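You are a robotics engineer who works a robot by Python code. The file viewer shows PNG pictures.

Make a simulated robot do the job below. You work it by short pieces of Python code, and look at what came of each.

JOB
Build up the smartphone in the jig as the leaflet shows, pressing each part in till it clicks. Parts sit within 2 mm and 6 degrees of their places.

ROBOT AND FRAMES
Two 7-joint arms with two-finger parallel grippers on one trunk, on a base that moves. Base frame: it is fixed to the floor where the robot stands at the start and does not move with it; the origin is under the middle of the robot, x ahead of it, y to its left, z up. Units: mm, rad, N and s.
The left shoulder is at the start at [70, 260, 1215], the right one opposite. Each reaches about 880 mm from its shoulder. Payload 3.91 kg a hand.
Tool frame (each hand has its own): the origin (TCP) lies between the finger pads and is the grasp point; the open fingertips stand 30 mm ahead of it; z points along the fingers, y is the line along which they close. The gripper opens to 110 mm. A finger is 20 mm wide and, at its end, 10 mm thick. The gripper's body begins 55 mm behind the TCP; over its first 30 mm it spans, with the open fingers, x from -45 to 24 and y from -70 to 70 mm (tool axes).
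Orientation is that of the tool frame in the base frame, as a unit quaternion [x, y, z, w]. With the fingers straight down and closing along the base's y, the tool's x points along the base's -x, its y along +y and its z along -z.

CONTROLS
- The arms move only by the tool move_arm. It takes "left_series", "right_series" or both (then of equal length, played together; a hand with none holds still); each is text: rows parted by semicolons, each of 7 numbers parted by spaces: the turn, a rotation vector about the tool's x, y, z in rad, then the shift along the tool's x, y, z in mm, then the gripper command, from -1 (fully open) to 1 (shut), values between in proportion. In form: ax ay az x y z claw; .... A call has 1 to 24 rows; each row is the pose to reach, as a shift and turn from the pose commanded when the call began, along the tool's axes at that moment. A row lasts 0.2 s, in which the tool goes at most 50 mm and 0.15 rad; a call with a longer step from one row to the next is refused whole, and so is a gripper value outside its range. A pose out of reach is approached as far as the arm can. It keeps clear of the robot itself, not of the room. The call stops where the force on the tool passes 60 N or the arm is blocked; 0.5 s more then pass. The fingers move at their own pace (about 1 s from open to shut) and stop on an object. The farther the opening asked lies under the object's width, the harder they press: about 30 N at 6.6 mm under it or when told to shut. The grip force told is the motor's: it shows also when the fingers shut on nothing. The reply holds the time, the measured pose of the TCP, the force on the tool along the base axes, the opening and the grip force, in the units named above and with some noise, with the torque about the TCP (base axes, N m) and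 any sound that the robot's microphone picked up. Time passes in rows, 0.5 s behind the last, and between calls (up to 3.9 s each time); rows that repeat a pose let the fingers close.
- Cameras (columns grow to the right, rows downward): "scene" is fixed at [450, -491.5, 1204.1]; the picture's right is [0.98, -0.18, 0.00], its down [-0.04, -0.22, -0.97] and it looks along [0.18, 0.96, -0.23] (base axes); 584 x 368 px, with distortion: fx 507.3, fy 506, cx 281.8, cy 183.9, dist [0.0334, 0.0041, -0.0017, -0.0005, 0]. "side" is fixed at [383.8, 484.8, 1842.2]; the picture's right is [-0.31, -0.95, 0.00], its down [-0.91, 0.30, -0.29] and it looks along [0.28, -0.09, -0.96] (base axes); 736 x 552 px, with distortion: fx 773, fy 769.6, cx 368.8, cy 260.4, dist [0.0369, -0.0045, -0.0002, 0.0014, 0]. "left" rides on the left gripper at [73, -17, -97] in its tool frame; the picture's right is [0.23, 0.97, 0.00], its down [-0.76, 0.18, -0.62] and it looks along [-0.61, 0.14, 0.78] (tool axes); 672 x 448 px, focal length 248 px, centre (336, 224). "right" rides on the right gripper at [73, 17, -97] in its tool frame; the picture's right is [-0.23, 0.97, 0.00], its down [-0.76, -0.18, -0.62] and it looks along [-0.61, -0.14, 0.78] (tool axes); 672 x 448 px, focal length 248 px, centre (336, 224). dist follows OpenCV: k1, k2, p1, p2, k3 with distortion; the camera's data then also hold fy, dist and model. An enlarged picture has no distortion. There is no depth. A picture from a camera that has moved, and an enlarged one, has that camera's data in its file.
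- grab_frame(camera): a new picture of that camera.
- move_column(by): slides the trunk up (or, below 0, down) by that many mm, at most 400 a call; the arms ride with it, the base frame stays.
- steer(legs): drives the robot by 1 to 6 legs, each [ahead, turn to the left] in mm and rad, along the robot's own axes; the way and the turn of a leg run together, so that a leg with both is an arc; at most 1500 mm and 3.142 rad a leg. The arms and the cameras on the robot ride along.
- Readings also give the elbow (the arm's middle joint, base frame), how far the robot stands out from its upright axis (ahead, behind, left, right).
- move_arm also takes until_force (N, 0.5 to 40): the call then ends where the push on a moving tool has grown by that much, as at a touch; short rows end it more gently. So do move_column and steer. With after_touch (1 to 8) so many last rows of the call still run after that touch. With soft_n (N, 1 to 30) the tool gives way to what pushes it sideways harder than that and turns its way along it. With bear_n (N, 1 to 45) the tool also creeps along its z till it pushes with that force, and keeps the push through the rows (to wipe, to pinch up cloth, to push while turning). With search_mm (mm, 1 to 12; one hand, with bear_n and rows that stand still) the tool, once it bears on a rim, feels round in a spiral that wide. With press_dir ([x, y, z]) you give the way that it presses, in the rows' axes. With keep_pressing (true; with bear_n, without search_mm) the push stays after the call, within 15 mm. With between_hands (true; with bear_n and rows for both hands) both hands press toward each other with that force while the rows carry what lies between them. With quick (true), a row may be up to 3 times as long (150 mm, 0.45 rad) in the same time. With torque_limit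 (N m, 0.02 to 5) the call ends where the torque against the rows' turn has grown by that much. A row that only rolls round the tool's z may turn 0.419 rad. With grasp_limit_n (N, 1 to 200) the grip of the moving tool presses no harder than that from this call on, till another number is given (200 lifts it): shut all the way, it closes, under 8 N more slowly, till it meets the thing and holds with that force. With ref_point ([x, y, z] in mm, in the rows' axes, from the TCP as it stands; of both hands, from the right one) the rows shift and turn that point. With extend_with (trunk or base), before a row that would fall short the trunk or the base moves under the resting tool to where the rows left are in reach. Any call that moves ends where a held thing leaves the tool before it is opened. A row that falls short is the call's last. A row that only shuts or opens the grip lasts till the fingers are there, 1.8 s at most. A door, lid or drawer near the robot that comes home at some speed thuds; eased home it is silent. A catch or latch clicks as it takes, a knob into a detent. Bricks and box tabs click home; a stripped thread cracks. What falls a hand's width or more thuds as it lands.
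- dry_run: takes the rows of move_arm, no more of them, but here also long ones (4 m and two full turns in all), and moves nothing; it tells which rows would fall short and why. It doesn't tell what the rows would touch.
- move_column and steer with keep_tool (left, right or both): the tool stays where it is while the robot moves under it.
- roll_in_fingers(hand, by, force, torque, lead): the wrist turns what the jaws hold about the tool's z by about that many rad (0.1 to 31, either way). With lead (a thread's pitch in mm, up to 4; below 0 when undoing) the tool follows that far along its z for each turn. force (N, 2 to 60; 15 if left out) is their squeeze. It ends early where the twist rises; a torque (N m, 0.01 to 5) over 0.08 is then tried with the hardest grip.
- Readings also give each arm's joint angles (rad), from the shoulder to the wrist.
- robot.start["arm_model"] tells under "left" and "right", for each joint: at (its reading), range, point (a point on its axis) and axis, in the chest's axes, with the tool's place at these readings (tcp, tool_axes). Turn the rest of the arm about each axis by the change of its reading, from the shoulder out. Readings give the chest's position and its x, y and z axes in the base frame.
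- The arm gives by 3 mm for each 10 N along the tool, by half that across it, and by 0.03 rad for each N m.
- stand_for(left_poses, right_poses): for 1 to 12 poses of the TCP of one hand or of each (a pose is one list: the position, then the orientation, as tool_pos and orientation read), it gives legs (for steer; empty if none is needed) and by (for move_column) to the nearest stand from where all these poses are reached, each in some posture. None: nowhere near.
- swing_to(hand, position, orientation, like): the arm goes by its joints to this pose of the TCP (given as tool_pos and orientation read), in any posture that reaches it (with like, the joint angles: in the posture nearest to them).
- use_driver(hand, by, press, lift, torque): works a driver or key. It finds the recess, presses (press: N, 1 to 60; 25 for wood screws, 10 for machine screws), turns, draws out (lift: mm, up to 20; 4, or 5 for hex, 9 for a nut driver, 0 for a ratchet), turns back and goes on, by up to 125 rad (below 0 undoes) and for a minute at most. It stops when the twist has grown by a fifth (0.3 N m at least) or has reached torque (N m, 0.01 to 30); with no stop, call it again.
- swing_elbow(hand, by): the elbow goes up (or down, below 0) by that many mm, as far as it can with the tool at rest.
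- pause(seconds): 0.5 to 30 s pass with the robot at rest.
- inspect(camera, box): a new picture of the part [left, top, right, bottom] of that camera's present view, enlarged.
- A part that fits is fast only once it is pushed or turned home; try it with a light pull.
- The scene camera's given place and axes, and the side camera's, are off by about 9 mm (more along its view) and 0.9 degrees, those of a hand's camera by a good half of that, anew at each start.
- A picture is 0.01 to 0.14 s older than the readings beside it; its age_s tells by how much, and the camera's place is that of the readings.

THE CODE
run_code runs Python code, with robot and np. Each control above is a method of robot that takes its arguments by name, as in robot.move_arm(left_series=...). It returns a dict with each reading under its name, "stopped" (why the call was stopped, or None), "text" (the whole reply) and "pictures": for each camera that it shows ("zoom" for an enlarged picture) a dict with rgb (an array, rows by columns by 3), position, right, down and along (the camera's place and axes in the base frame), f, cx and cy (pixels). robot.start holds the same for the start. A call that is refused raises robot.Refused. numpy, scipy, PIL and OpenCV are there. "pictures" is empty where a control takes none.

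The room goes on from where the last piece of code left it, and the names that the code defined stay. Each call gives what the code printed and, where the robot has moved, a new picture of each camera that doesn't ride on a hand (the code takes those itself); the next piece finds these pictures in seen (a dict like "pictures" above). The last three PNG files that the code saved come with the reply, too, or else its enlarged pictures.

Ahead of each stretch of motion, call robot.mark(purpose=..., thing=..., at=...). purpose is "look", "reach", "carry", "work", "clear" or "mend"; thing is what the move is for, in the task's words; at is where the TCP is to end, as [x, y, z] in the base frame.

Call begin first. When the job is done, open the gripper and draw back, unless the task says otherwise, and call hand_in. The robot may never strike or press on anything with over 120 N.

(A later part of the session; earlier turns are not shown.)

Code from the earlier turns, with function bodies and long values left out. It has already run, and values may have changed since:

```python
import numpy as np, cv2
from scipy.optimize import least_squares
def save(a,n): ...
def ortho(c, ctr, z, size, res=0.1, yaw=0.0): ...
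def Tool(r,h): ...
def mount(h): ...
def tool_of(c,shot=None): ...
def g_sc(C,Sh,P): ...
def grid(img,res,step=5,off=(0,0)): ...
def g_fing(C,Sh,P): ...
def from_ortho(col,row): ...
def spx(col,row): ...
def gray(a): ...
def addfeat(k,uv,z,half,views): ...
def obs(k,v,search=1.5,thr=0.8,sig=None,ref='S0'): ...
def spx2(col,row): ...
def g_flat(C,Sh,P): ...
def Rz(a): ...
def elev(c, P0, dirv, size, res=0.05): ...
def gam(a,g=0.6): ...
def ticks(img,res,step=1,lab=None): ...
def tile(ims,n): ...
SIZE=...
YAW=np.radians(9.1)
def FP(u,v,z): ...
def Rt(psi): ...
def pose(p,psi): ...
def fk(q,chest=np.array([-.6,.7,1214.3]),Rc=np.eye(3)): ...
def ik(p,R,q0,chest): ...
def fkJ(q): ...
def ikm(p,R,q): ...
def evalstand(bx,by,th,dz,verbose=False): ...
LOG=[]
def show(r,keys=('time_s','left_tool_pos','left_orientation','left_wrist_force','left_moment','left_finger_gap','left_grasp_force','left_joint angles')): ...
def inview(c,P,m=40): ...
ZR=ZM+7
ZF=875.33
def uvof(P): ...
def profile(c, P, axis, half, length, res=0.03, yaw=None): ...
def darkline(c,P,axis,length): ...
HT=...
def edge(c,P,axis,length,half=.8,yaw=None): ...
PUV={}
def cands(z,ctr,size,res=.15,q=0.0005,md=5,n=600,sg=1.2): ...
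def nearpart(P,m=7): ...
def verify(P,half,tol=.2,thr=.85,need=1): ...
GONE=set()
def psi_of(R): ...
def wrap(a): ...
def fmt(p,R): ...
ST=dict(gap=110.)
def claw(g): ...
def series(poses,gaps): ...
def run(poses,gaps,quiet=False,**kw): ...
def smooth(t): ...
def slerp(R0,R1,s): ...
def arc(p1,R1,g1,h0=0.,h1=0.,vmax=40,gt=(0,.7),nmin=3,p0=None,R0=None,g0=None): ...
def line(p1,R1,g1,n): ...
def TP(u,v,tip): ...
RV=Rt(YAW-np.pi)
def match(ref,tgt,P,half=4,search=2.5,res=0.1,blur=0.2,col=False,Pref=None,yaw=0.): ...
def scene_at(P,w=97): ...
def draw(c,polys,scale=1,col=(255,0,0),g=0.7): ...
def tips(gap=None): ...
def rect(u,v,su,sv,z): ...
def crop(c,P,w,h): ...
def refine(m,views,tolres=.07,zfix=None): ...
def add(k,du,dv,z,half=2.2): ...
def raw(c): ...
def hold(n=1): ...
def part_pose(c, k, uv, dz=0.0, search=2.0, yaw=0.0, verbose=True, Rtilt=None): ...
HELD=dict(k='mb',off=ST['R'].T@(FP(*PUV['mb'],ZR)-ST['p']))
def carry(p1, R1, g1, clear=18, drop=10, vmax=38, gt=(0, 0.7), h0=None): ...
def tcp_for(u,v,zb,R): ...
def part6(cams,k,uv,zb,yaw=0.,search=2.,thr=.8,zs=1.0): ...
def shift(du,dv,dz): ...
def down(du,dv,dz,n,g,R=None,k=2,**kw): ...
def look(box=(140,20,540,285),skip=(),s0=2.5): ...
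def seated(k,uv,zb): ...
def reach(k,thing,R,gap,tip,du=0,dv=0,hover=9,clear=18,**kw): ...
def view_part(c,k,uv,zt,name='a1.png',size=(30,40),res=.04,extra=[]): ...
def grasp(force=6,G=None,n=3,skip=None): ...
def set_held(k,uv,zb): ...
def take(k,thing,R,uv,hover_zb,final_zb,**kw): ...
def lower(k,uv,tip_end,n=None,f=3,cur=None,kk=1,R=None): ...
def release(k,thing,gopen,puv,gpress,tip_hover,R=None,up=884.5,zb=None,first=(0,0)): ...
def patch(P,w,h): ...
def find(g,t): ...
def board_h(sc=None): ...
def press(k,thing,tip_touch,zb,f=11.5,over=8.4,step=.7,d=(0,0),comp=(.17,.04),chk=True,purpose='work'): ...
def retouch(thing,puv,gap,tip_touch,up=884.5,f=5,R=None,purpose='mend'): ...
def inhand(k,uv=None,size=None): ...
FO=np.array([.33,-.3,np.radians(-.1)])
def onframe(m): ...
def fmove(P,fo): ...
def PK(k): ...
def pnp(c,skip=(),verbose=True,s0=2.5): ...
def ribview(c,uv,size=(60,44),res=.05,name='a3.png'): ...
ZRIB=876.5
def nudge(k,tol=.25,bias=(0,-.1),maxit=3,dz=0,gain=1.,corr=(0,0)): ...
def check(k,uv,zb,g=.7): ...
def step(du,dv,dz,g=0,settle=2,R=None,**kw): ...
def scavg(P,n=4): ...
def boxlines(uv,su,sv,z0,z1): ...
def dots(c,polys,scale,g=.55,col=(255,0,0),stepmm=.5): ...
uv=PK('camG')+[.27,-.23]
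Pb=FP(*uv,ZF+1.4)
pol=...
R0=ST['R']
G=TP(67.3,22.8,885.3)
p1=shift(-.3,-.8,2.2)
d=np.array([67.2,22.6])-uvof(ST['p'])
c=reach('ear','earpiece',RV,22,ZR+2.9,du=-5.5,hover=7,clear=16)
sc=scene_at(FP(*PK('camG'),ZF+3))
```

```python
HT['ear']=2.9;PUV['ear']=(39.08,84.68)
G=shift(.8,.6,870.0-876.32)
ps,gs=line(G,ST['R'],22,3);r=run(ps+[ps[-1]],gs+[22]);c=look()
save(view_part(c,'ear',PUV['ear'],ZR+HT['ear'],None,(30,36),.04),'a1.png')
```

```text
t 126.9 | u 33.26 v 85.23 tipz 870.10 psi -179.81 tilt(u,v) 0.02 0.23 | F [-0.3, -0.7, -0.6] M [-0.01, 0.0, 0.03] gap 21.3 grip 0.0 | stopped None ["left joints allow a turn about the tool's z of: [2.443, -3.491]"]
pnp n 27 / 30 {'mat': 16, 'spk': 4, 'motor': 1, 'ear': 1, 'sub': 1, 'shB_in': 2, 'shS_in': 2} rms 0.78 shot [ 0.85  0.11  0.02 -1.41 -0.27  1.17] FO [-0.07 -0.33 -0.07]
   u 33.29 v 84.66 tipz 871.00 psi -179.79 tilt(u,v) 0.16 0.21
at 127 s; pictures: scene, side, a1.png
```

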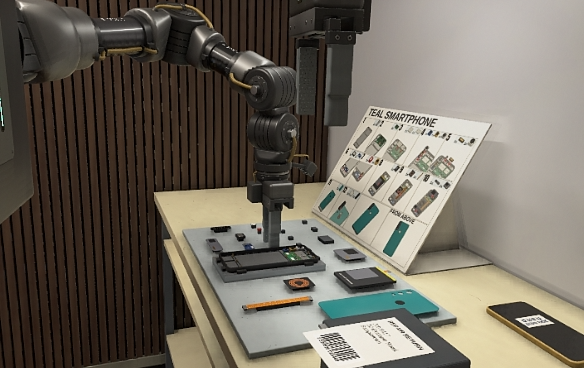

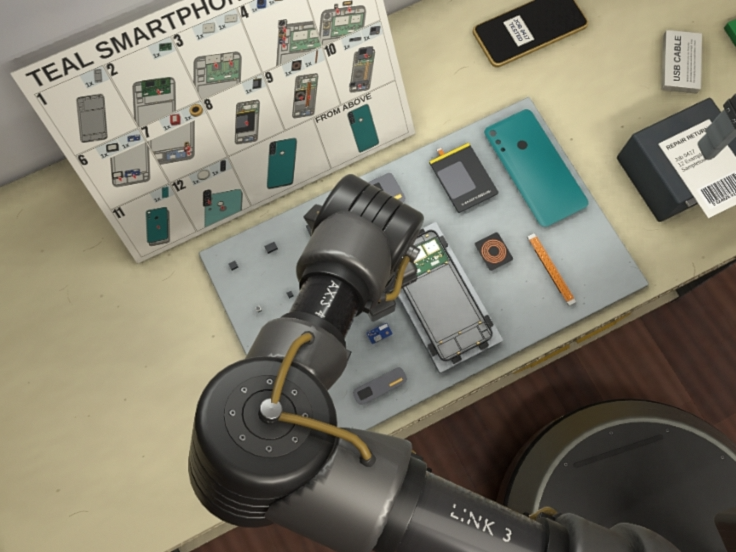

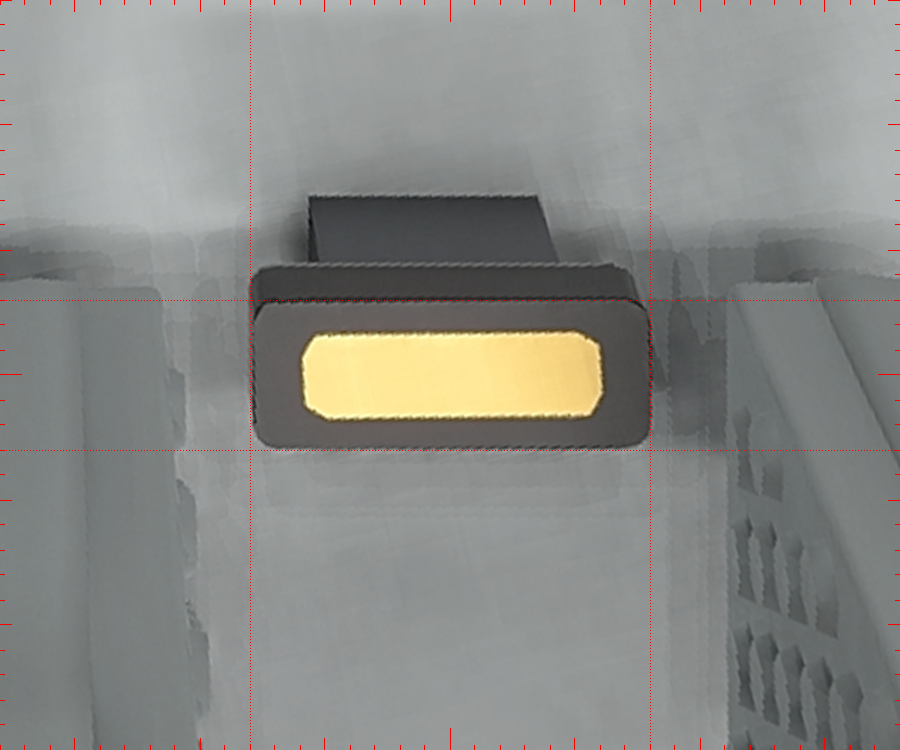

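```python
p=shift(0,0,-.95);r=run([(p,ST['R'])]*3,[22,22,0],grasp_limit_n=7);GONE.add('ear');c=look()
set_held('ear',(PUV['ear'][0],uvof(ST['p'])[1]+.1),ZR)
c=inhand('ear')
x=part6([c],'ear',PUV['ear'],ZR)
```

```text
t 128.1 | u 33.75 v 85.76 tipz 867.90 psi -179.81 tilt(u,v) 0.02 0.23 | F [-0.7, -0.4, 0.6] M [0.01, 0.01, -0.01] gap 15.4 grip 7.9 | stopped None ["left joints allow a turn about the tool's z of: [2.443, -3.491]"]
pnp n 24 / 27 {'mat': 14, 'spk': 4, 'motor': 1, 'sub': 1, 'shB_in': 2, 'shS_in': 2} rms 0.77 shot [ 0.37 -0.28 -0.95 -0.29 -2.13  1.51] FO [-0.1  -0.33 -0.1 ]
   u 33.53 v 84.27 tipz 869.65 psi -179.82 tilt(u,v) 0.15 0.20
held {'k': 'ear', 'off': array([ 5.47,  0.03, 32.24])}
pnp n 24 / 27 {'mat': 14, 'spk': 4, 'motor': 1, 'sub': 1, 'shB_in': 2, 'shS_in': 2} rms 0.78 shot [ 0.34 -0.34 -0.89 -0.3  -2.13  1.5 ] FO [-0.1  -0.32 -0.13]
   u 33.52 v 84.27 tipz 869.64 psi -179.81 tilt(u,v) 0.16 0.20
   part by offset [39.08 84.36] zb 867.42 target None
   res 0.02727272727272727 centre px 549.5 256.0
ear {'left': 1} uv [38.63 84.35] zb 867.49 rot about u,v,z [-0.   -0.01 -0.03] rms px 0.00
at 128 s; pictures: scene, side, a1.png, a2.png
```

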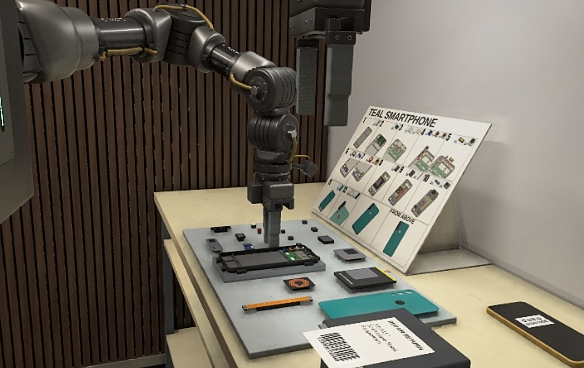

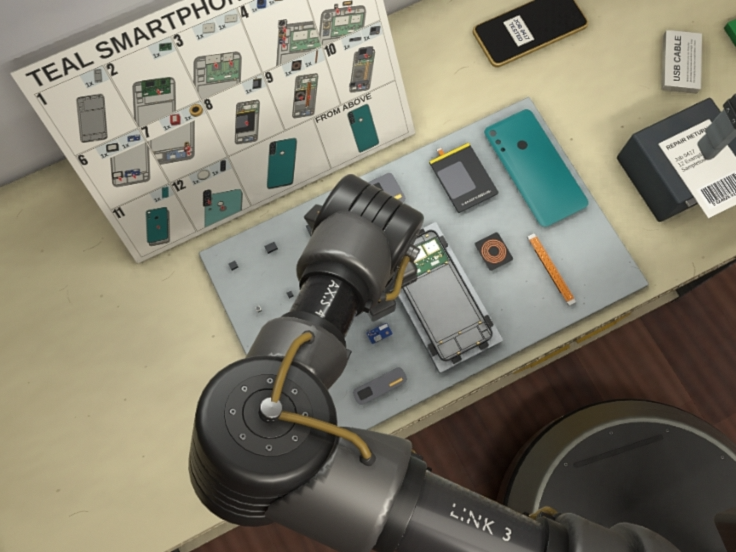

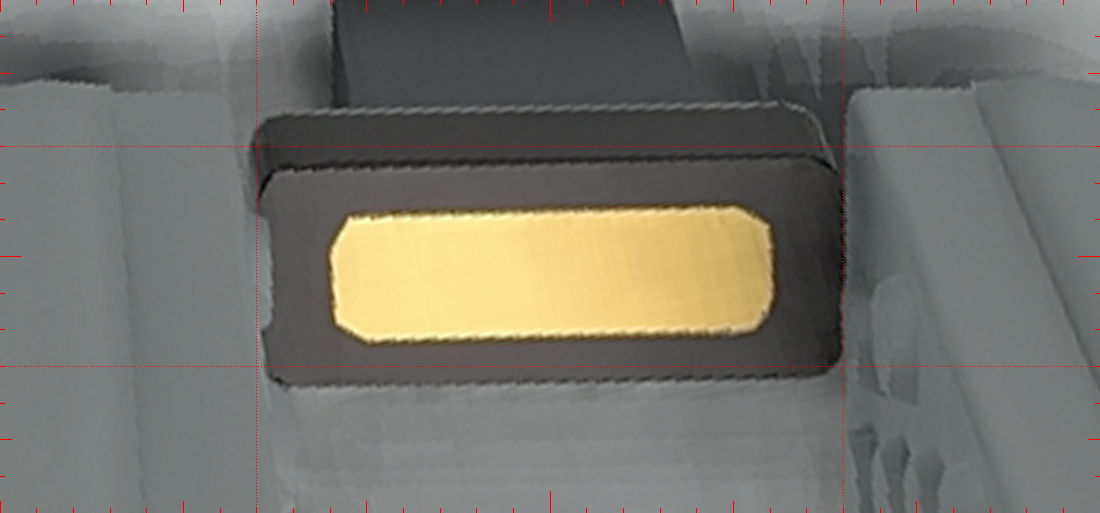

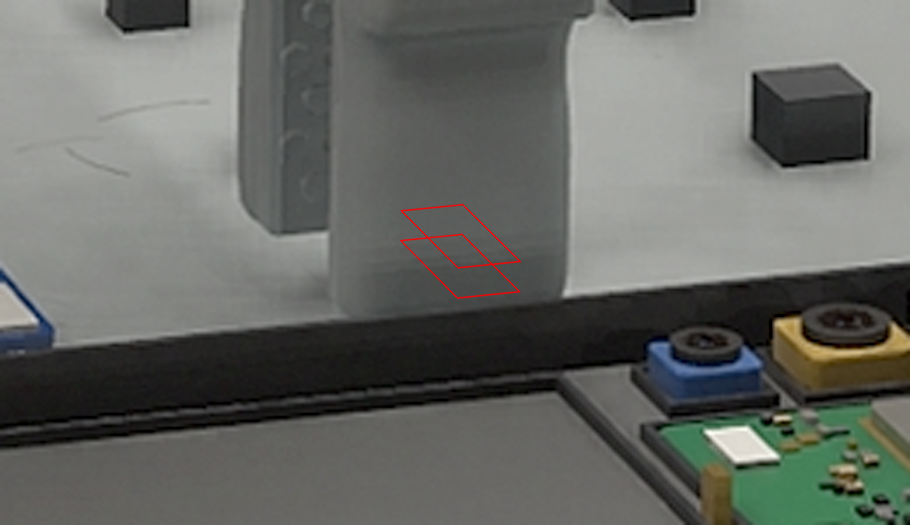

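```python
def skew(c,uv,z,size,res=.02,fn=None,show=None):
    o=ortho(c,FP(*uv,z),z,size,res,YAW).astype(np.float32);m=fn(o).astype(np.float32);m=cv2.GaussianBlur(m,(0,0),3)
    M=cv2.moments(m);cx,cy=M['m10']/M['m00'],M['m01']/M['m00'];h,w=m.shape
    def sym(x):
        A=np.array([[1,x[2]],[x[3],1]]);t=np.array([x[0],x[1]])-A@[(w-1)/2,(h-1)/2]
        a=cv2.warpAffine(m,np.c_[A,t],(w,h),flags=cv2.INTER_LINEAR|cv2.WARP_INVERSE_MAP)
        return np.r_[(a-a[::-1])[::3,::3].ravel(),(a-a[:,::-1])[::3,::3].ravel()]
    s=least_squares(sym,[cx,cy,.001,.001],diff_step=None,x_scale=[1,1,.005,.005],jac=lambda x:np.stack([(sym(x+d)-sym(x-d))/(2*d.sum()) for d in np.diag([.5,.5,.004,.004])],1))
    x=s.x;ctr=np.asarray(uv)-np.array([x[1]-(h-1)/2,x[0]-(w-1)/2])*res
    print('centre',ctr,'yaw by edges along u %.2f, by edges along v %.2f'%(np.degrees(x[2]),-np.degrees(x[3])),'area %.1f'%(M['m00']*res*res))
    if show: save((np.clip(m,0,1)*255).astype(np.uint8),show)
    return ctr,x
gold=lambda o:np.clip((o[...,0]-o[...,2]-25)/50,0,1)
skew(c,uvof(ST['Pb']),ZR+2.9,(7,16),fn=gold,show='a1.png')
```

```text
centre [38.61 84.33] yaw by edges along u 1.68, by edges along v 1.39 area 41.3
at 128 s; pictures: a1.png
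```

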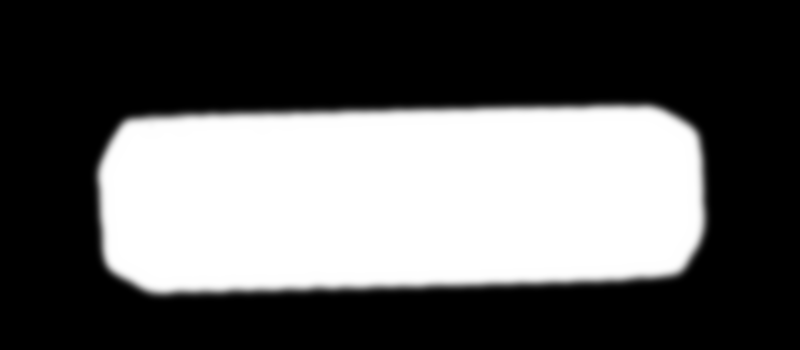

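```python
for i,r_ in enumerate(LOG):
    try:
        p_,R_=Tool(r_,'left');a=uvof(p_)
    except Exception as e: continue
    h=[l for l in r_['text'].split('\n') if 'heard' in l]
    print(i,r_['time_s'],'u %.1f v %.1f z %.1f'%(a[0],a[1],p_[2]-30),'F',r_['left_wrist_force'],'gap',r_['left_finger_gap'],'grip',r_['left_grasp_force'],'STOP' if r_['stopped'] else '',h)
save(np.zeros((8,8,3),np.uint8),'a1.png')
```

```text
0 5.7 u -74.4 v 140.0 z 1079.3 F [0.5, 0.4, 0.0] gap 109.9 grip 0.1  []
1 7.5 u 61.6 v 118.9 z 1078.7 F [0.2, 0.0, 0.4] gap 109.9 grip 0.1  []
2 9.9 u 151.2 v 115.7 z 879.4 F [-0.2, 0.2, 0.9] gap 44.4 grip 0.1  []
3 11.1 u 153.5 v 117.4 z 864.3 F [-0.4, 0.6, 0.3] gap 44.4 grip 0.1  []
4 12.3 u 153.3 v 117.4 z 864.6 F [0.3, -0.2, 0.4] gap 35.7 grip 8.1  []
5 14.8 u 52.8 v 14.1 z 884.3 F [0.5, -0.5, -0.2] gap 35.7 grip 8.1  []
6 16.6 u 52.6 v 13.1 z 877.1 F [-0.5, -0.6, 0.4] gap 35.7 grip 7.5 STOP []
7 17.4 u 52.5 v 12.6 z 877.1 F [-0.1, -0.1, 3.1] gap 35.7 grip 7.2  []
8 19.4 u 51.9 v -9.0 z 881.0 F [-0.4, 0.3, -0.4] gap 21.4 grip 0.2  []
9 22.2 u 50.5 v -9.4 z 876.0 F [-1.6, 0.3, 3.3] gap 11.0 grip 0.6 STOP ['heard: snap']
10 25.9 u 159.1 v 230.6 z 874.8 F [-1.1, -0.8, -0.3] gap 21.4 grip 0.1  []
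11 27.7 u 159.6 v 231.2 z 864.8 F [-0.1, 0.1, 0.5] gap 13.6 grip 6.2  []
12 31.3 u 59.2 v -9.5 z 884.2 F [-0.7, -0.1, -0.6] gap 13.5 grip 6.4  []
13 32.7 u 59.5 v -12.6 z 877.6 F [0.2, 0.0, 1.6] gap 13.5 grip 6.1  []
14 34.7 u 60.3 v -21.7 z 882.7 F [0.1, 0.3, 0.1] gap 2.0 grip 0.1  []
15 36.9 u 59.4 v -22.8 z 877.3 F [0.5, 0.6, 3.7] gap 2.0 grip 0.1 STOP ['heard: snap, pop']
16 37.8 u 59.9 v -22.8 z 885.8 F [0.3, 0.4, 0.5] gap 22.2 grip 0.1  []
17 38.7 u 61.7 v -13.0 z 883.6 F [0.4, 0.2, -1.5] gap 18.0 grip 0.2  []
18 40.5 u 59.6 v -13.5 z 875.9 F [-0.7, 0.6, 0.4] gap 18.0 grip 0.2 STOP ['heard: snap']
19 42.0 u 60.5 v -12.6 z 877.4 F [-0.8, 0.6, 0.3] gap 13.7 grip 5.8  ['heard: pop']
20 43.1 u 60.2 v -12.6 z 877.3 F [-0.4, -0.6, -0.3] gap 13.8 grip 6.5  []
21 44.5 u 60.3 v -11.5 z 882.6 F [0.3, -0.1, -0.1] gap 13.8 grip 6.0  []
22 45.7 u 60.1 v -12.7 z 876.8 F [-0.1, -0.3, 1.6] gap 13.8 grip 6.5  []
23 47.6 u 60.2 v -21.8 z 880.4 F [0.7, 0.6, 0.5] gap 1.9 grip 0.1  []
24 49.5 u 60.3 v -22.8 z 878.6 F [-0.3, 0.1, 1.7] gap 1.9 grip 0.1 STOP []
25 51.4 u 59.6 v -22.8 z 877.8 F [1.3, 0.6, 8.7] gap 1.9 grip 0.1  []
26 52.5 u 60.7 v -21.9 z 876.8 F [-2.1, -0.2, 13.5] gap 1.9 grip 0.1  ['heard: snap, pop']
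27 54.1 u 48.2 v -1.5 z 880.6 F [-0.6, 0.8, 0.3] gap 1.9 grip 0.1  []
28 56.3 u 48.8 v -1.6 z 876.5 F [-0.4, 0.7, -0.1] gap 1.9 grip 0.1 STOP ['heard: snap']
29 59.2 u 158.7 v 175.4 z 874.5 F [-0.9, 0.0, -0.7] gap 23.0 grip 0.0  []
30 61.0 u 160.0 v 175.8 z 865.7 F [-1.1, -1.2, -0.3] gap 15.1 grip 6.4  []
31 63.8 u 58.9 v 13.4 z 884.1 F [-0.3, -0.3, -0.4] gap 15.0 grip 7.0  []
32 65.2 u 59.7 v 12.5 z 876.2 F [-0.7, 0.1, -0.7] gap 15.0 grip 6.3  []
33 67.1 u 57.5 v -0.1 z 882.2 F [-0.8, -0.7, 0.6] gap 4.3 grip 0.0  []
34 69.4 u 58.4 v 0.1 z 878.1 F [-0.3, 0.0, 2.8] gap 4.3 grip 0.2 STOP ['heard: snap, pop']
35 70.7 u 29.2 v -6.5 z 878.3 F [0.2, 0.3, -0.3] gap 24.4 grip 0.1  []
36 72.4 u 28.9 v -7.1 z 877.0 F [0.6, 0.1, 0.7] gap 24.4 grip 0.0 STOP ['heard: snap']
37 75.4 u 88.1 v 165.7 z 880.2 F [0.4, -0.8, 0.4] gap 15.4 grip 0.0  []
38 77.4 u 89.5 v 168.4 z 868.7 F [0.0, 0.9, 0.7] gap 7.5 grip 5.1  []
39 79.8 u 41.5 v 25.8 z 884.2 F [-0.1, 0.0, -0.8] gap 7.7 grip 5.1  []
40 81.1 u 41.7 v 26.2 z 877.6 F [-0.5, 0.7, 0.8] gap 7.7 grip 5.1  []
41 81.5 u 42.4 v 24.6 z 879.1 F [-0.3, 0.4, -0.5] gap 7.7 grip 5.0  []
42 83.1 u 42.6 v 23.7 z 883.5 F [0.0, -0.1, 0.1] gap 0.0 grip 0.1  []
43 86.0 u 42.4 v 25.4 z 879.5 F [1.5, 0.1, 2.2] gap 0.0 grip 0.4 STOP []
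44 88.6 u 43.5 v 24.0 z 880.2 F [1.8, 0.3, 3.8] gap 0.0 grip 0.9 STOP []
45 89.3 u 41.3 v 24.9 z 884.6 F [1.0, -0.2, -0.3] gap 14.1 grip 0.0  []
46 90.7 u 42.3 v 23.7 z 877.4 F [-0.4, 0.0, 1.6] gap 14.1 grip 0.5  []
47 91.3 u 41.4 v 25.0 z 877.7 F [-0.3, -0.2, 0.3] gap 14.1 grip 0.1  []
48 92.6 u 41.0 v 24.8 z 878.2 F [-0.4, -0.4, -0.7] gap 7.2 grip 30.3  []
49 93.5 u 40.7 v 25.6 z 882.2 F [-0.2, 0.4, -1.2] gap 7.5 grip 7.9  []
50 94.4 u 39.9 v 24.7 z 879.6 F [0.2, 0.5, -0.4] gap 7.5 grip 8.1  []
51 94.7 u 40.1 v 24.8 z 879.4 F [-0.1, 0.3, 0.4] gap 7.5 grip 8.5  []
52 95.2 u 42.1 v 25.8 z 879.5 F [0.1, -0.7, 0.8] gap 7.5 grip 8.2  []
53 95.9 u 41.1 v 23.1 z 880.3 F [-0.3, -0.3, 0.5] gap 7.5 grip 7.6  []
54 97.1 u 41.2 v 23.9 z 878.0 F [0.7, 0.7, 1.6] gap 7.5 grip 8.2  []
55 98.2 u 41.2 v 24.8 z 876.2 F [-0.4, 0.5, 4.9] gap 7.5 grip 8.4  ['heard: snap']
56 99.8 u 41.3 v 24.4 z 887.1 F [-0.4, 0.3, 0.0] gap 11.9 grip 0.0  []
57 101.9 u 88.4 v 123.3 z 875.2 F [0.6, -0.3, 0.2] gap 16.1 grip 0.1  []
58 102.9 u 90.1 v 121.7 z 870.5 F [0.4, 0.0, -0.5] gap 16.1 grip 0.1  []
59 104.0 u 89.8 v 121.4 z 868.9 F [-0.2, 1.0, 0.1] gap 9.3 grip 16.8  []
60 106.0 u 55.1 v 23.9 z 882.1 F [0.0, 0.1, -0.4] gap 9.2 grip 16.5  []
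61 106.9 u 54.4 v 24.3 z 880.8 F [1.4, -0.4, 0.7] gap 9.2 grip 16.5  []
62 107.6 u 54.3 v 23.4 z 879.9 F [-0.7, 1.3, 0.7] gap 9.2 grip 16.7  []
63 108.2 u 54.4 v 23.3 z 879.9 F [0.4, -0.9, 1.1] gap 12.9 grip 0.1  []
64 109.5 u 55.5 v 24.9 z 882.4 F [-0.4, 0.5, 0.8] gap 0.0 grip 23.1  []
65 111.4 u 52.7 v 23.8 z 881.0 F [0.0, 1.2, 0.7] gap 0.0 grip 22.5 STOP ['heard: snap']
66 113.0 u 88.2 v 79.0 z 875.7 F [-0.1, 0.0, 0.9] gap 19.0 grip 0.1  []
67 114.9 u 88.6 v 79.3 z 869.8 F [0.3, -0.4, 0.6] gap 12.3 grip 6.6  []
68 116.4 u 68.1 v 25.4 z 884.9 F [0.3, 0.5, -0.5] gap 12.3 grip 7.0  []
69 117.3 u 68.6 v 25.3 z 880.8 F [-0.4, 0.4, 0.7] gap 12.3 grip 7.1  []
70 118.0 u 68.7 v 25.4 z 880.8 F [0.0, 0.7, 0.5] gap 12.3 grip 6.8  []
71 118.7 u 68.8 v 25.5 z 880.8 F [-1.1, 0.0, 0.9] gap 16.4 grip 0.0  []
72 119.9 u 67.6 v 25.1 z 882.5 F [0.9, -0.1, -0.5] gap 0.1 grip 23.2  []
73 122.1 u 68.9 v 23.0 z 880.8 F [1.1, 0.8, 2.4] gap 0.1 grip 23.7 STOP ['heard: snap']
74 126.0 u 31.9 v 85.5 z 874.3 F [-0.3, 0.6, 0.4] gap 21.3 grip 0.0  []
75 126.9 u 33.3 v 85.2 z 870.1 F [-0.3, -0.7, -0.6] gap 21.3 grip 0.0  []
76 128.1 u 33.8 v 85.8 z 867.9 F [-0.7, -0.4, 0.6] gap 15.4 grip 7.9  []
at 128 s; pictures: a1.png
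```

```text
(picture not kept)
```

```python
HELD['off']=np.array([5.27,-.04,31.7])
Re=Rz(np.radians(-1.35))@RV
c=take('ear','earpiece',Re,PK('ear')+[-.2,0],882.8,879.9,clear=16)
save(ribview(c,PK('ear'),(30,44),.035,None),'a3.png')
skew(c,uvof(ST['Pb']),ST['Pb'][2]+2.9,(7,15),fn=gold)
```

```text
t 130.2 | u 68.37 v -7.29 tipz 883.00 psi -181.31 tilt(u,v) -0.48 -0.19 | F [-0.4, 0.6, -0.5] M [0.03, 0.03, 0.04] gap 15.4 grip 7.9 | stopped None ["left joints allow a turn about the tool's z of: [2.618, -3.491]"]
pnp n 18 / 21 {'mat': 5, 'tc': 1, 'bat': 7, 'coil': 4, 'sub': 1} rms 0.66 shot [ 0.36  0.16 -1.02 -0.67 -0.78  1.63] FO [-0.1  -0.32 -0.13]
   u 69.00 v -9.99 tipz 884.23 psi -181.28 tilt(u,v) -0.36 -0.12
   part by offset [ 74.07 -10.13] zb 882.50 target [ 74.53 -10.46]
   res 0.02727272727272727 centre px 549.5 256.0
centre [ 74.12 -10.15] yaw by edges along u -1.00, by edges along v -0.29 area 42.7
at 130 s; pictures: scene, side, a1.png, a2.png, a3.png
```

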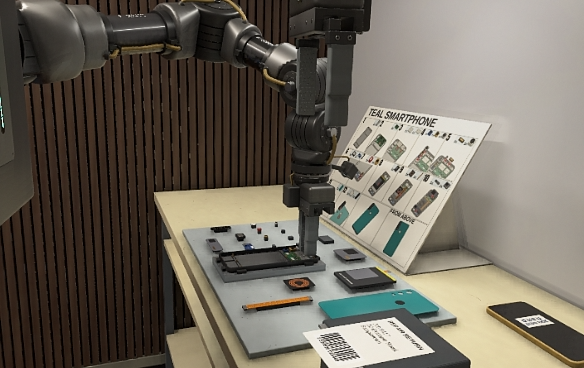

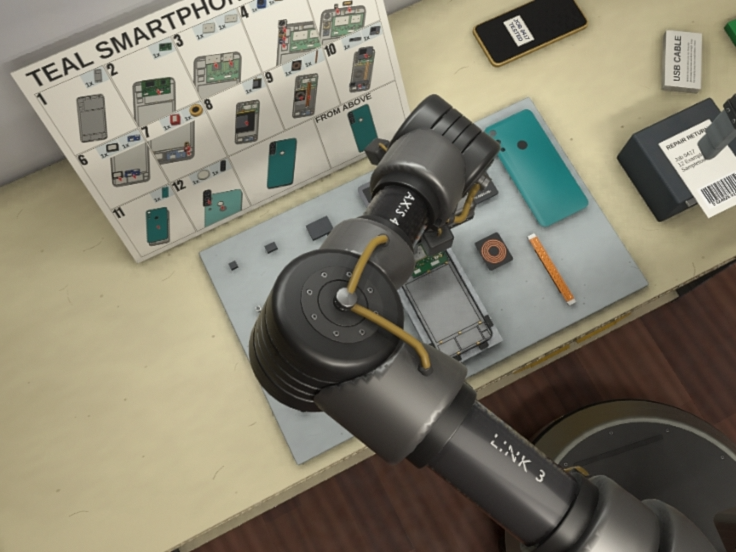

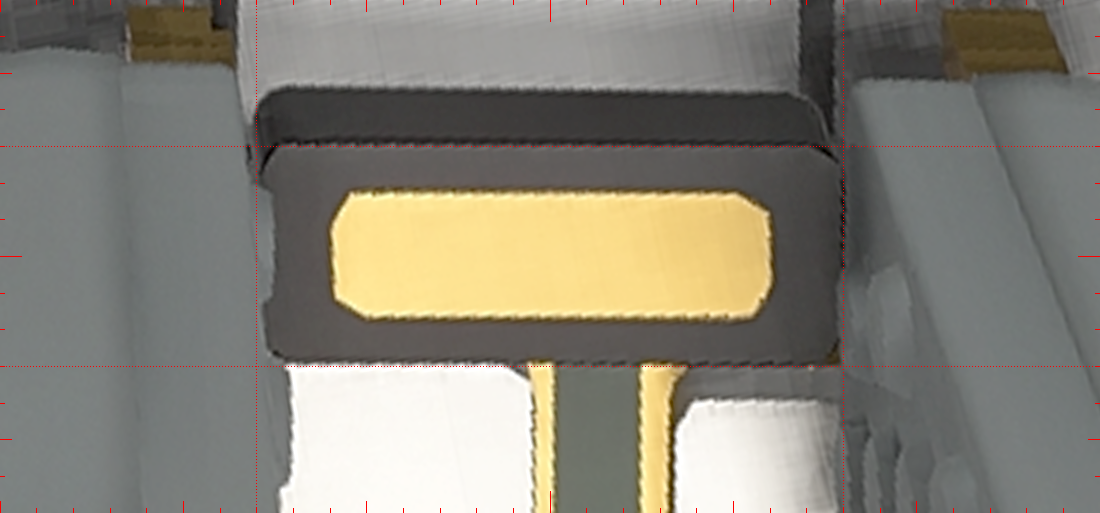

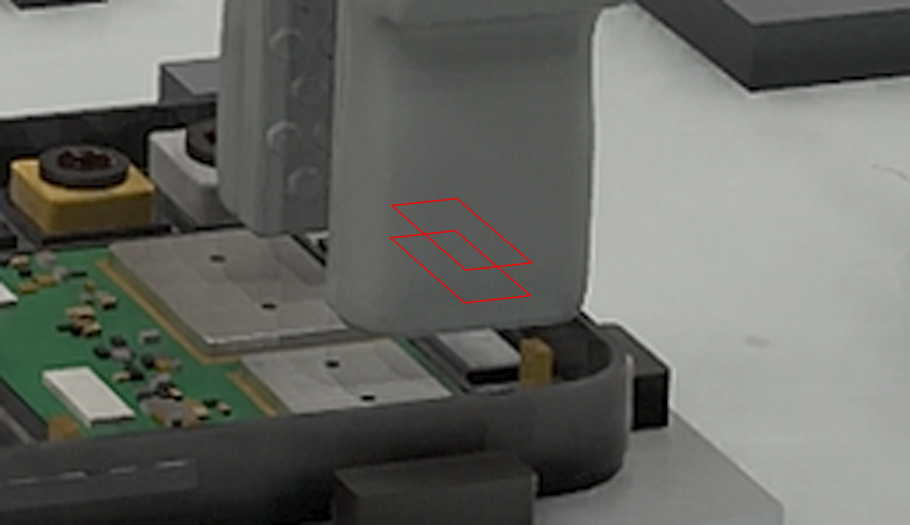

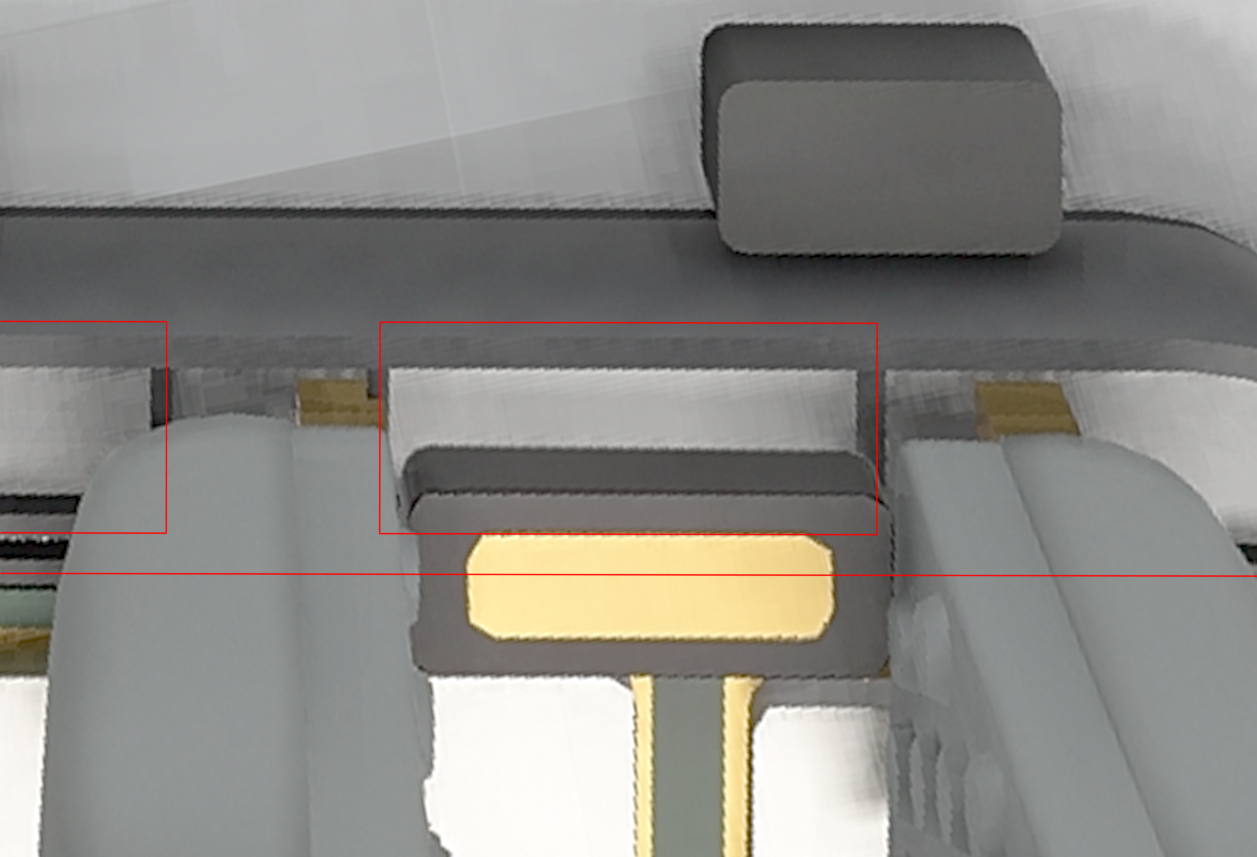

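```python
FO[:]=[.15,-.3,-.001]
tg=PK('ear');e=tg-uvof(ST['Pb'])-[.04,0];print(tg,e)
ps=[(shift(e[0]*.8,e[1]*.8,-1.0),ST['R']),(shift(e[0]*.8,e[1]*.8,-2.3),ST['R'])]
r=run(ps+[ps[-1]]*2,[0]*4)
c=inhand('ear',PK('ear'));save(ribview(c,PK('ear')+[0,6],(24,44),.03,None),'a3.png')
skew(c,uvof(ST['Pb']),ST['Pb'][2]+2.9,(5.6,15),fn=gold)
```

```text
[ 74.99 -10.35] [ 0.88 -0.22]
t 131.1 | u 70.04 v -8.87 tipz 881.90 psi -181.30 tilt(u,v) -0.35 -0.08 | F [-2.0, 0.1, 4.3] M [0.02, -0.01, 0.02] gap 15.4 grip 7.8 | stopped None ["left joints allow a turn about the tool's z of: [2.618, -3.491]"]
pnp n 18 / 20 {'mat': 5, 'tc': 1, 'bat': 7, 'coil': 4, 'frame': 1} rms 0.72 shot [ 1.25 -0.49 -0.92  0.32  0.34  0.85] FO [ 0.15 -0.3  -0.06]
   u 69.95 v -10.15 tipz 882.94 psi -181.25 tilt(u,v) -0.27 -0.14
   part by offset [ 75.07 -10.3 ] zb 881.21 target [ 74.99 -10.35]
   res 0.02727272727272727 centre px 549.5 256.0
centre [ 75.11 -10.34] yaw by edges along u 0.70, by edges along v -0.21 area 41.6
at 131 s; pictures: scene, side, a1.png, a2.png, a3.png
```

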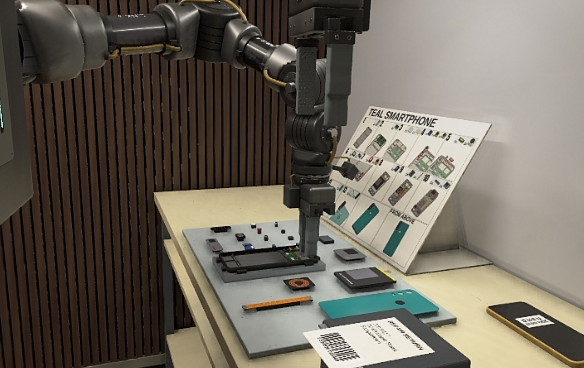

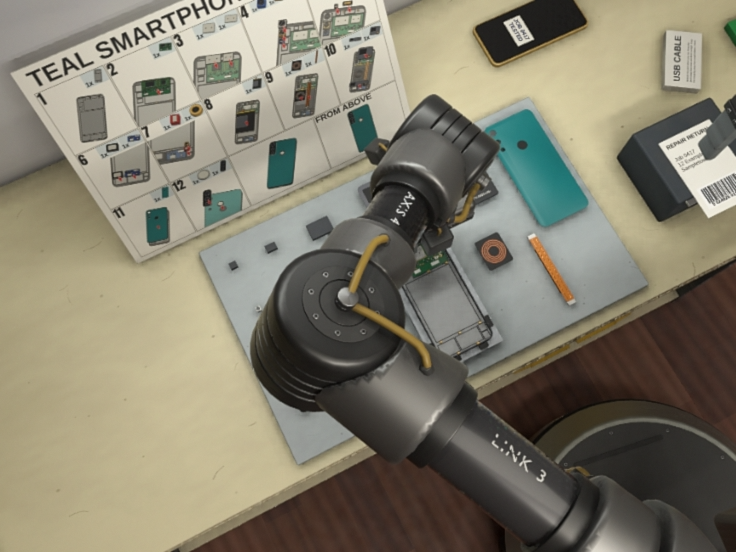

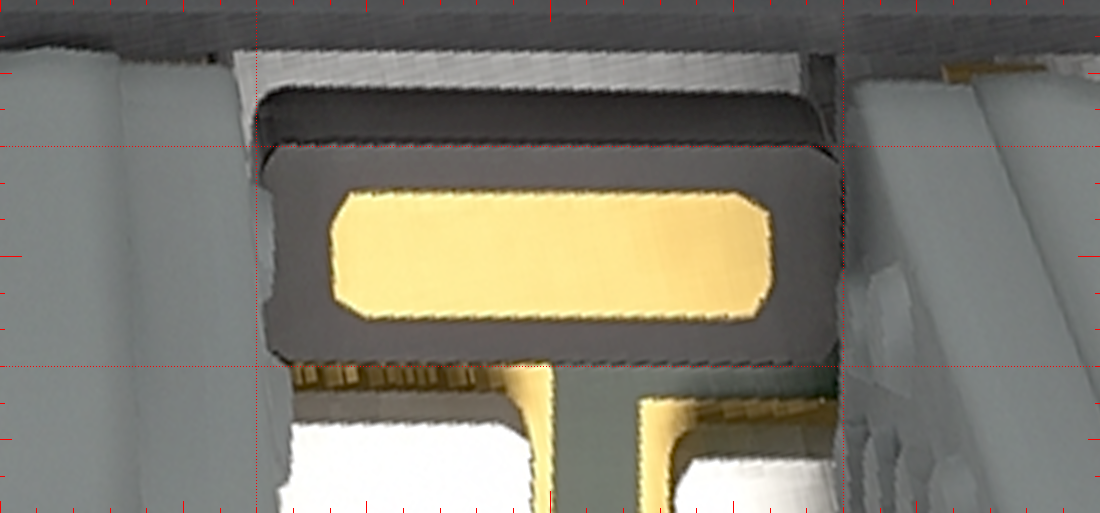

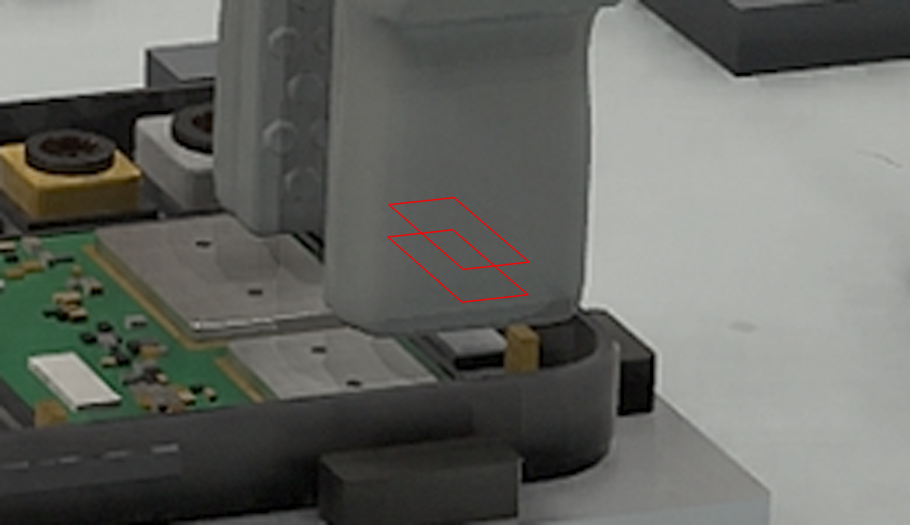

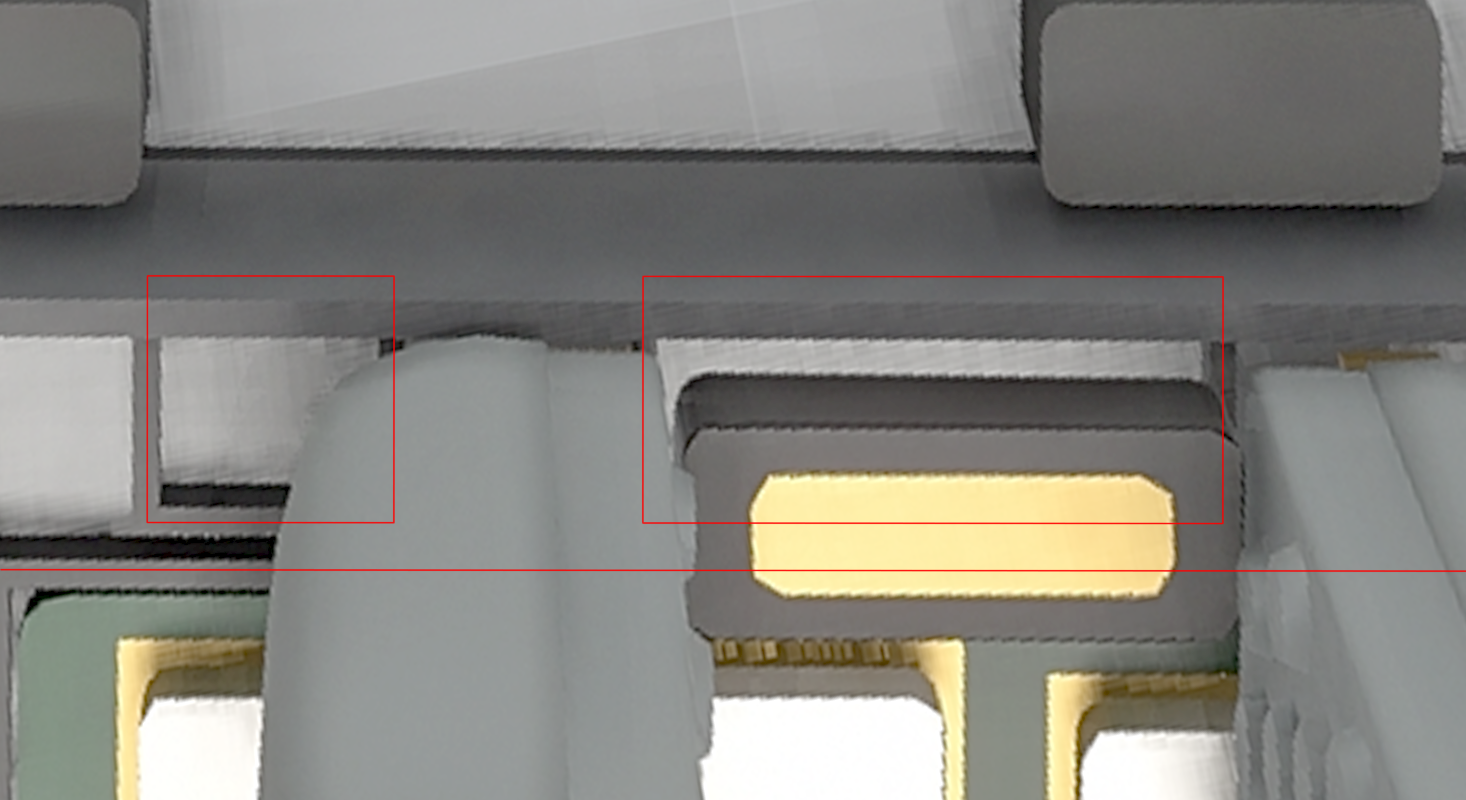

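```python
r=step(-.35,0,0,settle=3)
c=inhand('ear',PK('ear'));save(ribview(c,PK('ear')+[0,6],(24,44),.03,None),'a3.png')
skew(c,uvof(ST['Pb']),ST['Pb'][2]+2.9,(5.6,15),fn=gold)
```

```text
t 132.0 | u 70.13 v -8.99 tipz 881.90 psi -181.30 tilt(u,v) -0.35 -0.08 | F [-1.6, 0.4, 3.3] M [0.02, 0.0, 0.01] gap 15.4 grip 7.7 | stopped None ["left joints allow a turn about the tool's z of: [2.618, -3.491]"]
pnp n 18 / 20 {'mat': 5, 'tc': 1, 'bat': 7, 'coil': 4, 'frame': 1} rms 0.84 shot [ 1.51 -0.24 -0.75  0.3   0.38  0.85] FO [ 0.15 -0.3  -0.06]
   u 69.99 v -10.19 tipz 882.96 psi -181.24 tilt(u,v) -0.29 -0.11
   part by offset [ 75.1  -10.32] zb 881.23 target [ 74.99 -10.35]
   res 0.02727272727272727 centre px 549.5 256.0
centre [ 75.14 -10.35] yaw by edges along u 0.78, by edges along v -0.19 area 41.5
at 132 s; pictures: scene, side, a1.png, a2.png, a3.png
```

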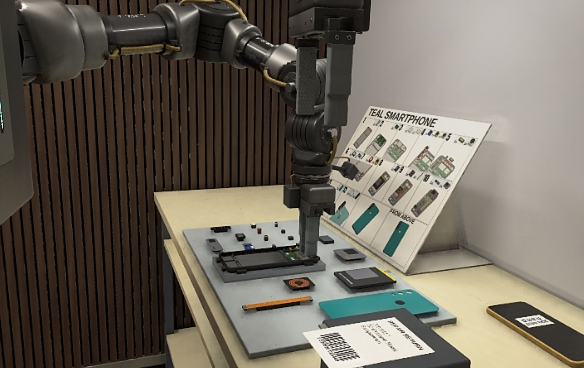

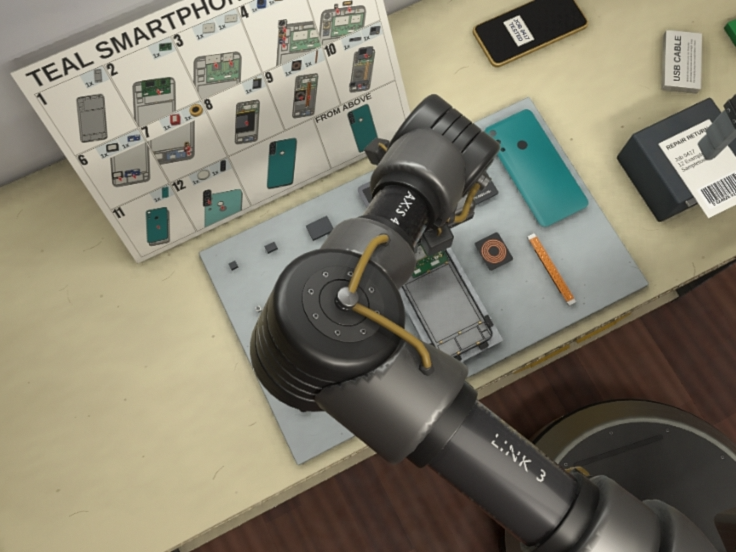

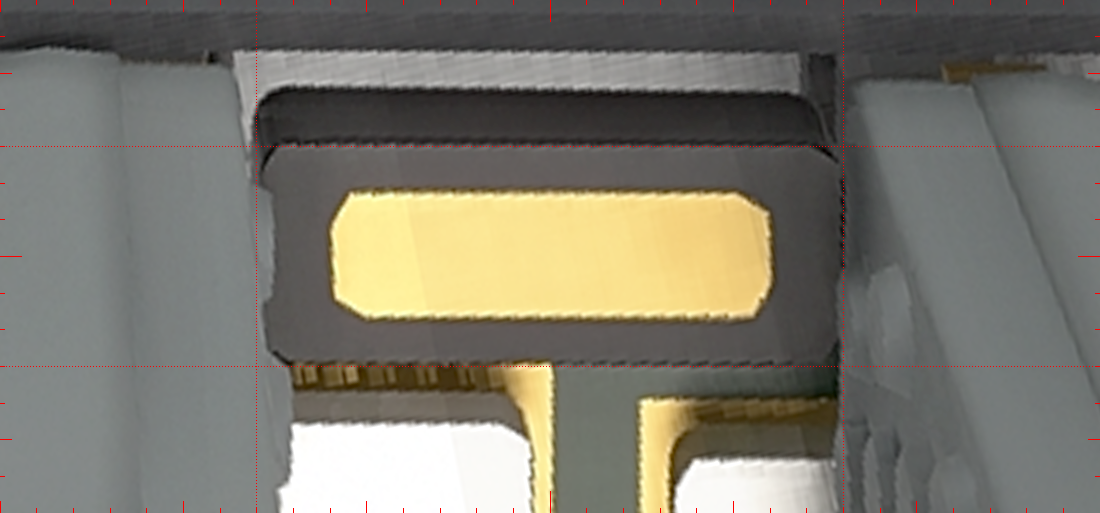

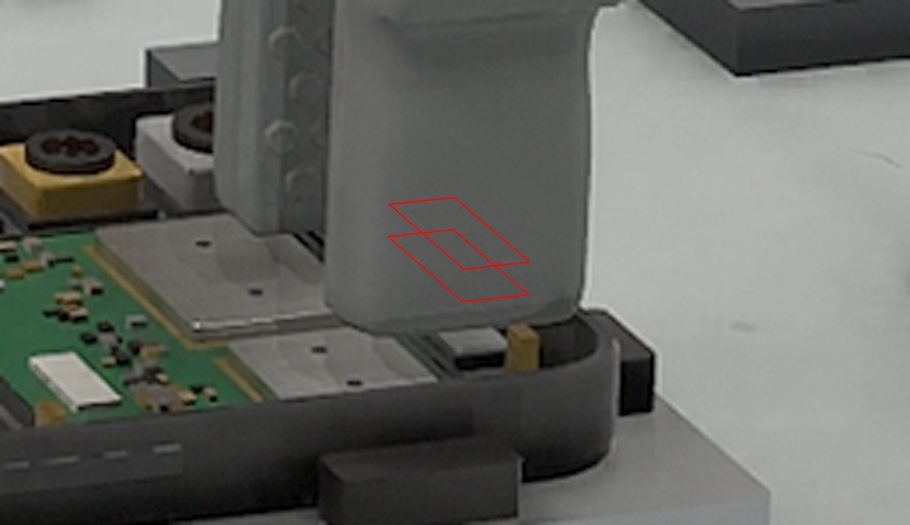

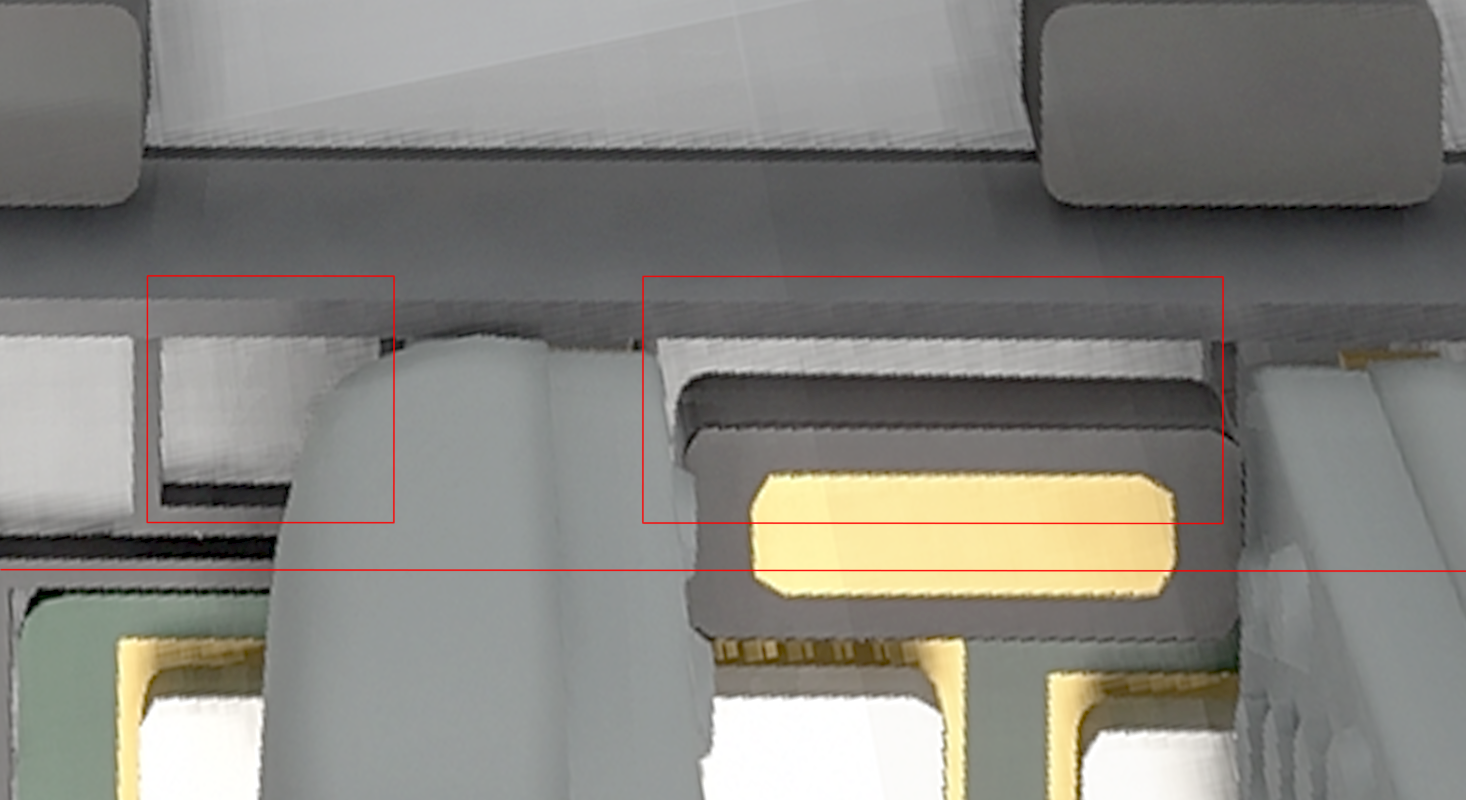

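```python
r=step(-.55,0,.9,settle=3)
c=inhand('ear',PK('ear'));save(ribview(c,PK('ear')+[0,6],(24,44),.03,None),'a3.png')
skew(c,uvof(ST['Pb']),ST['Pb'][2]+2.9,(5.6,15),fn=gold)
```

```text
t 133.0 | u 69.90 v -10.37 tipz 882.60 psi -181.30 tilt(u,v) -0.35 -0.08 | F [0.3, -0.8, 0.4] M [0.0, 0.0, 0.04] gap 15.4 grip 7.6 | stopped None ["left joints allow a turn about the tool's z of: [2.618, -3.491]"]
pnp n 19 / 21 {'mat': 5, 'tc': 1, 'bat': 7, 'coil': 4, 'frame': 1, 'sub': 1} rms 0.75 shot [ 1.68 -0.07 -0.96  0.27  0.23  0.98] FO [ 0.15 -0.3  -0.06]
   u 69.18 v -10.56 tipz 883.58 psi -181.27 tilt(u,v) -0.36 -0.15
   part by offset [ 74.25 -10.72] zb 881.85 target [ 74.99 -10.35]
   res 0.02727272727272727 centre px 549.5 256.0
centre [ 74.29 -10.74] yaw by edges along u 0.61, by edges along v -0.23 area 41.5
at 133 s; pictures: scene, side, a1.png, a2.png, a3.png
```

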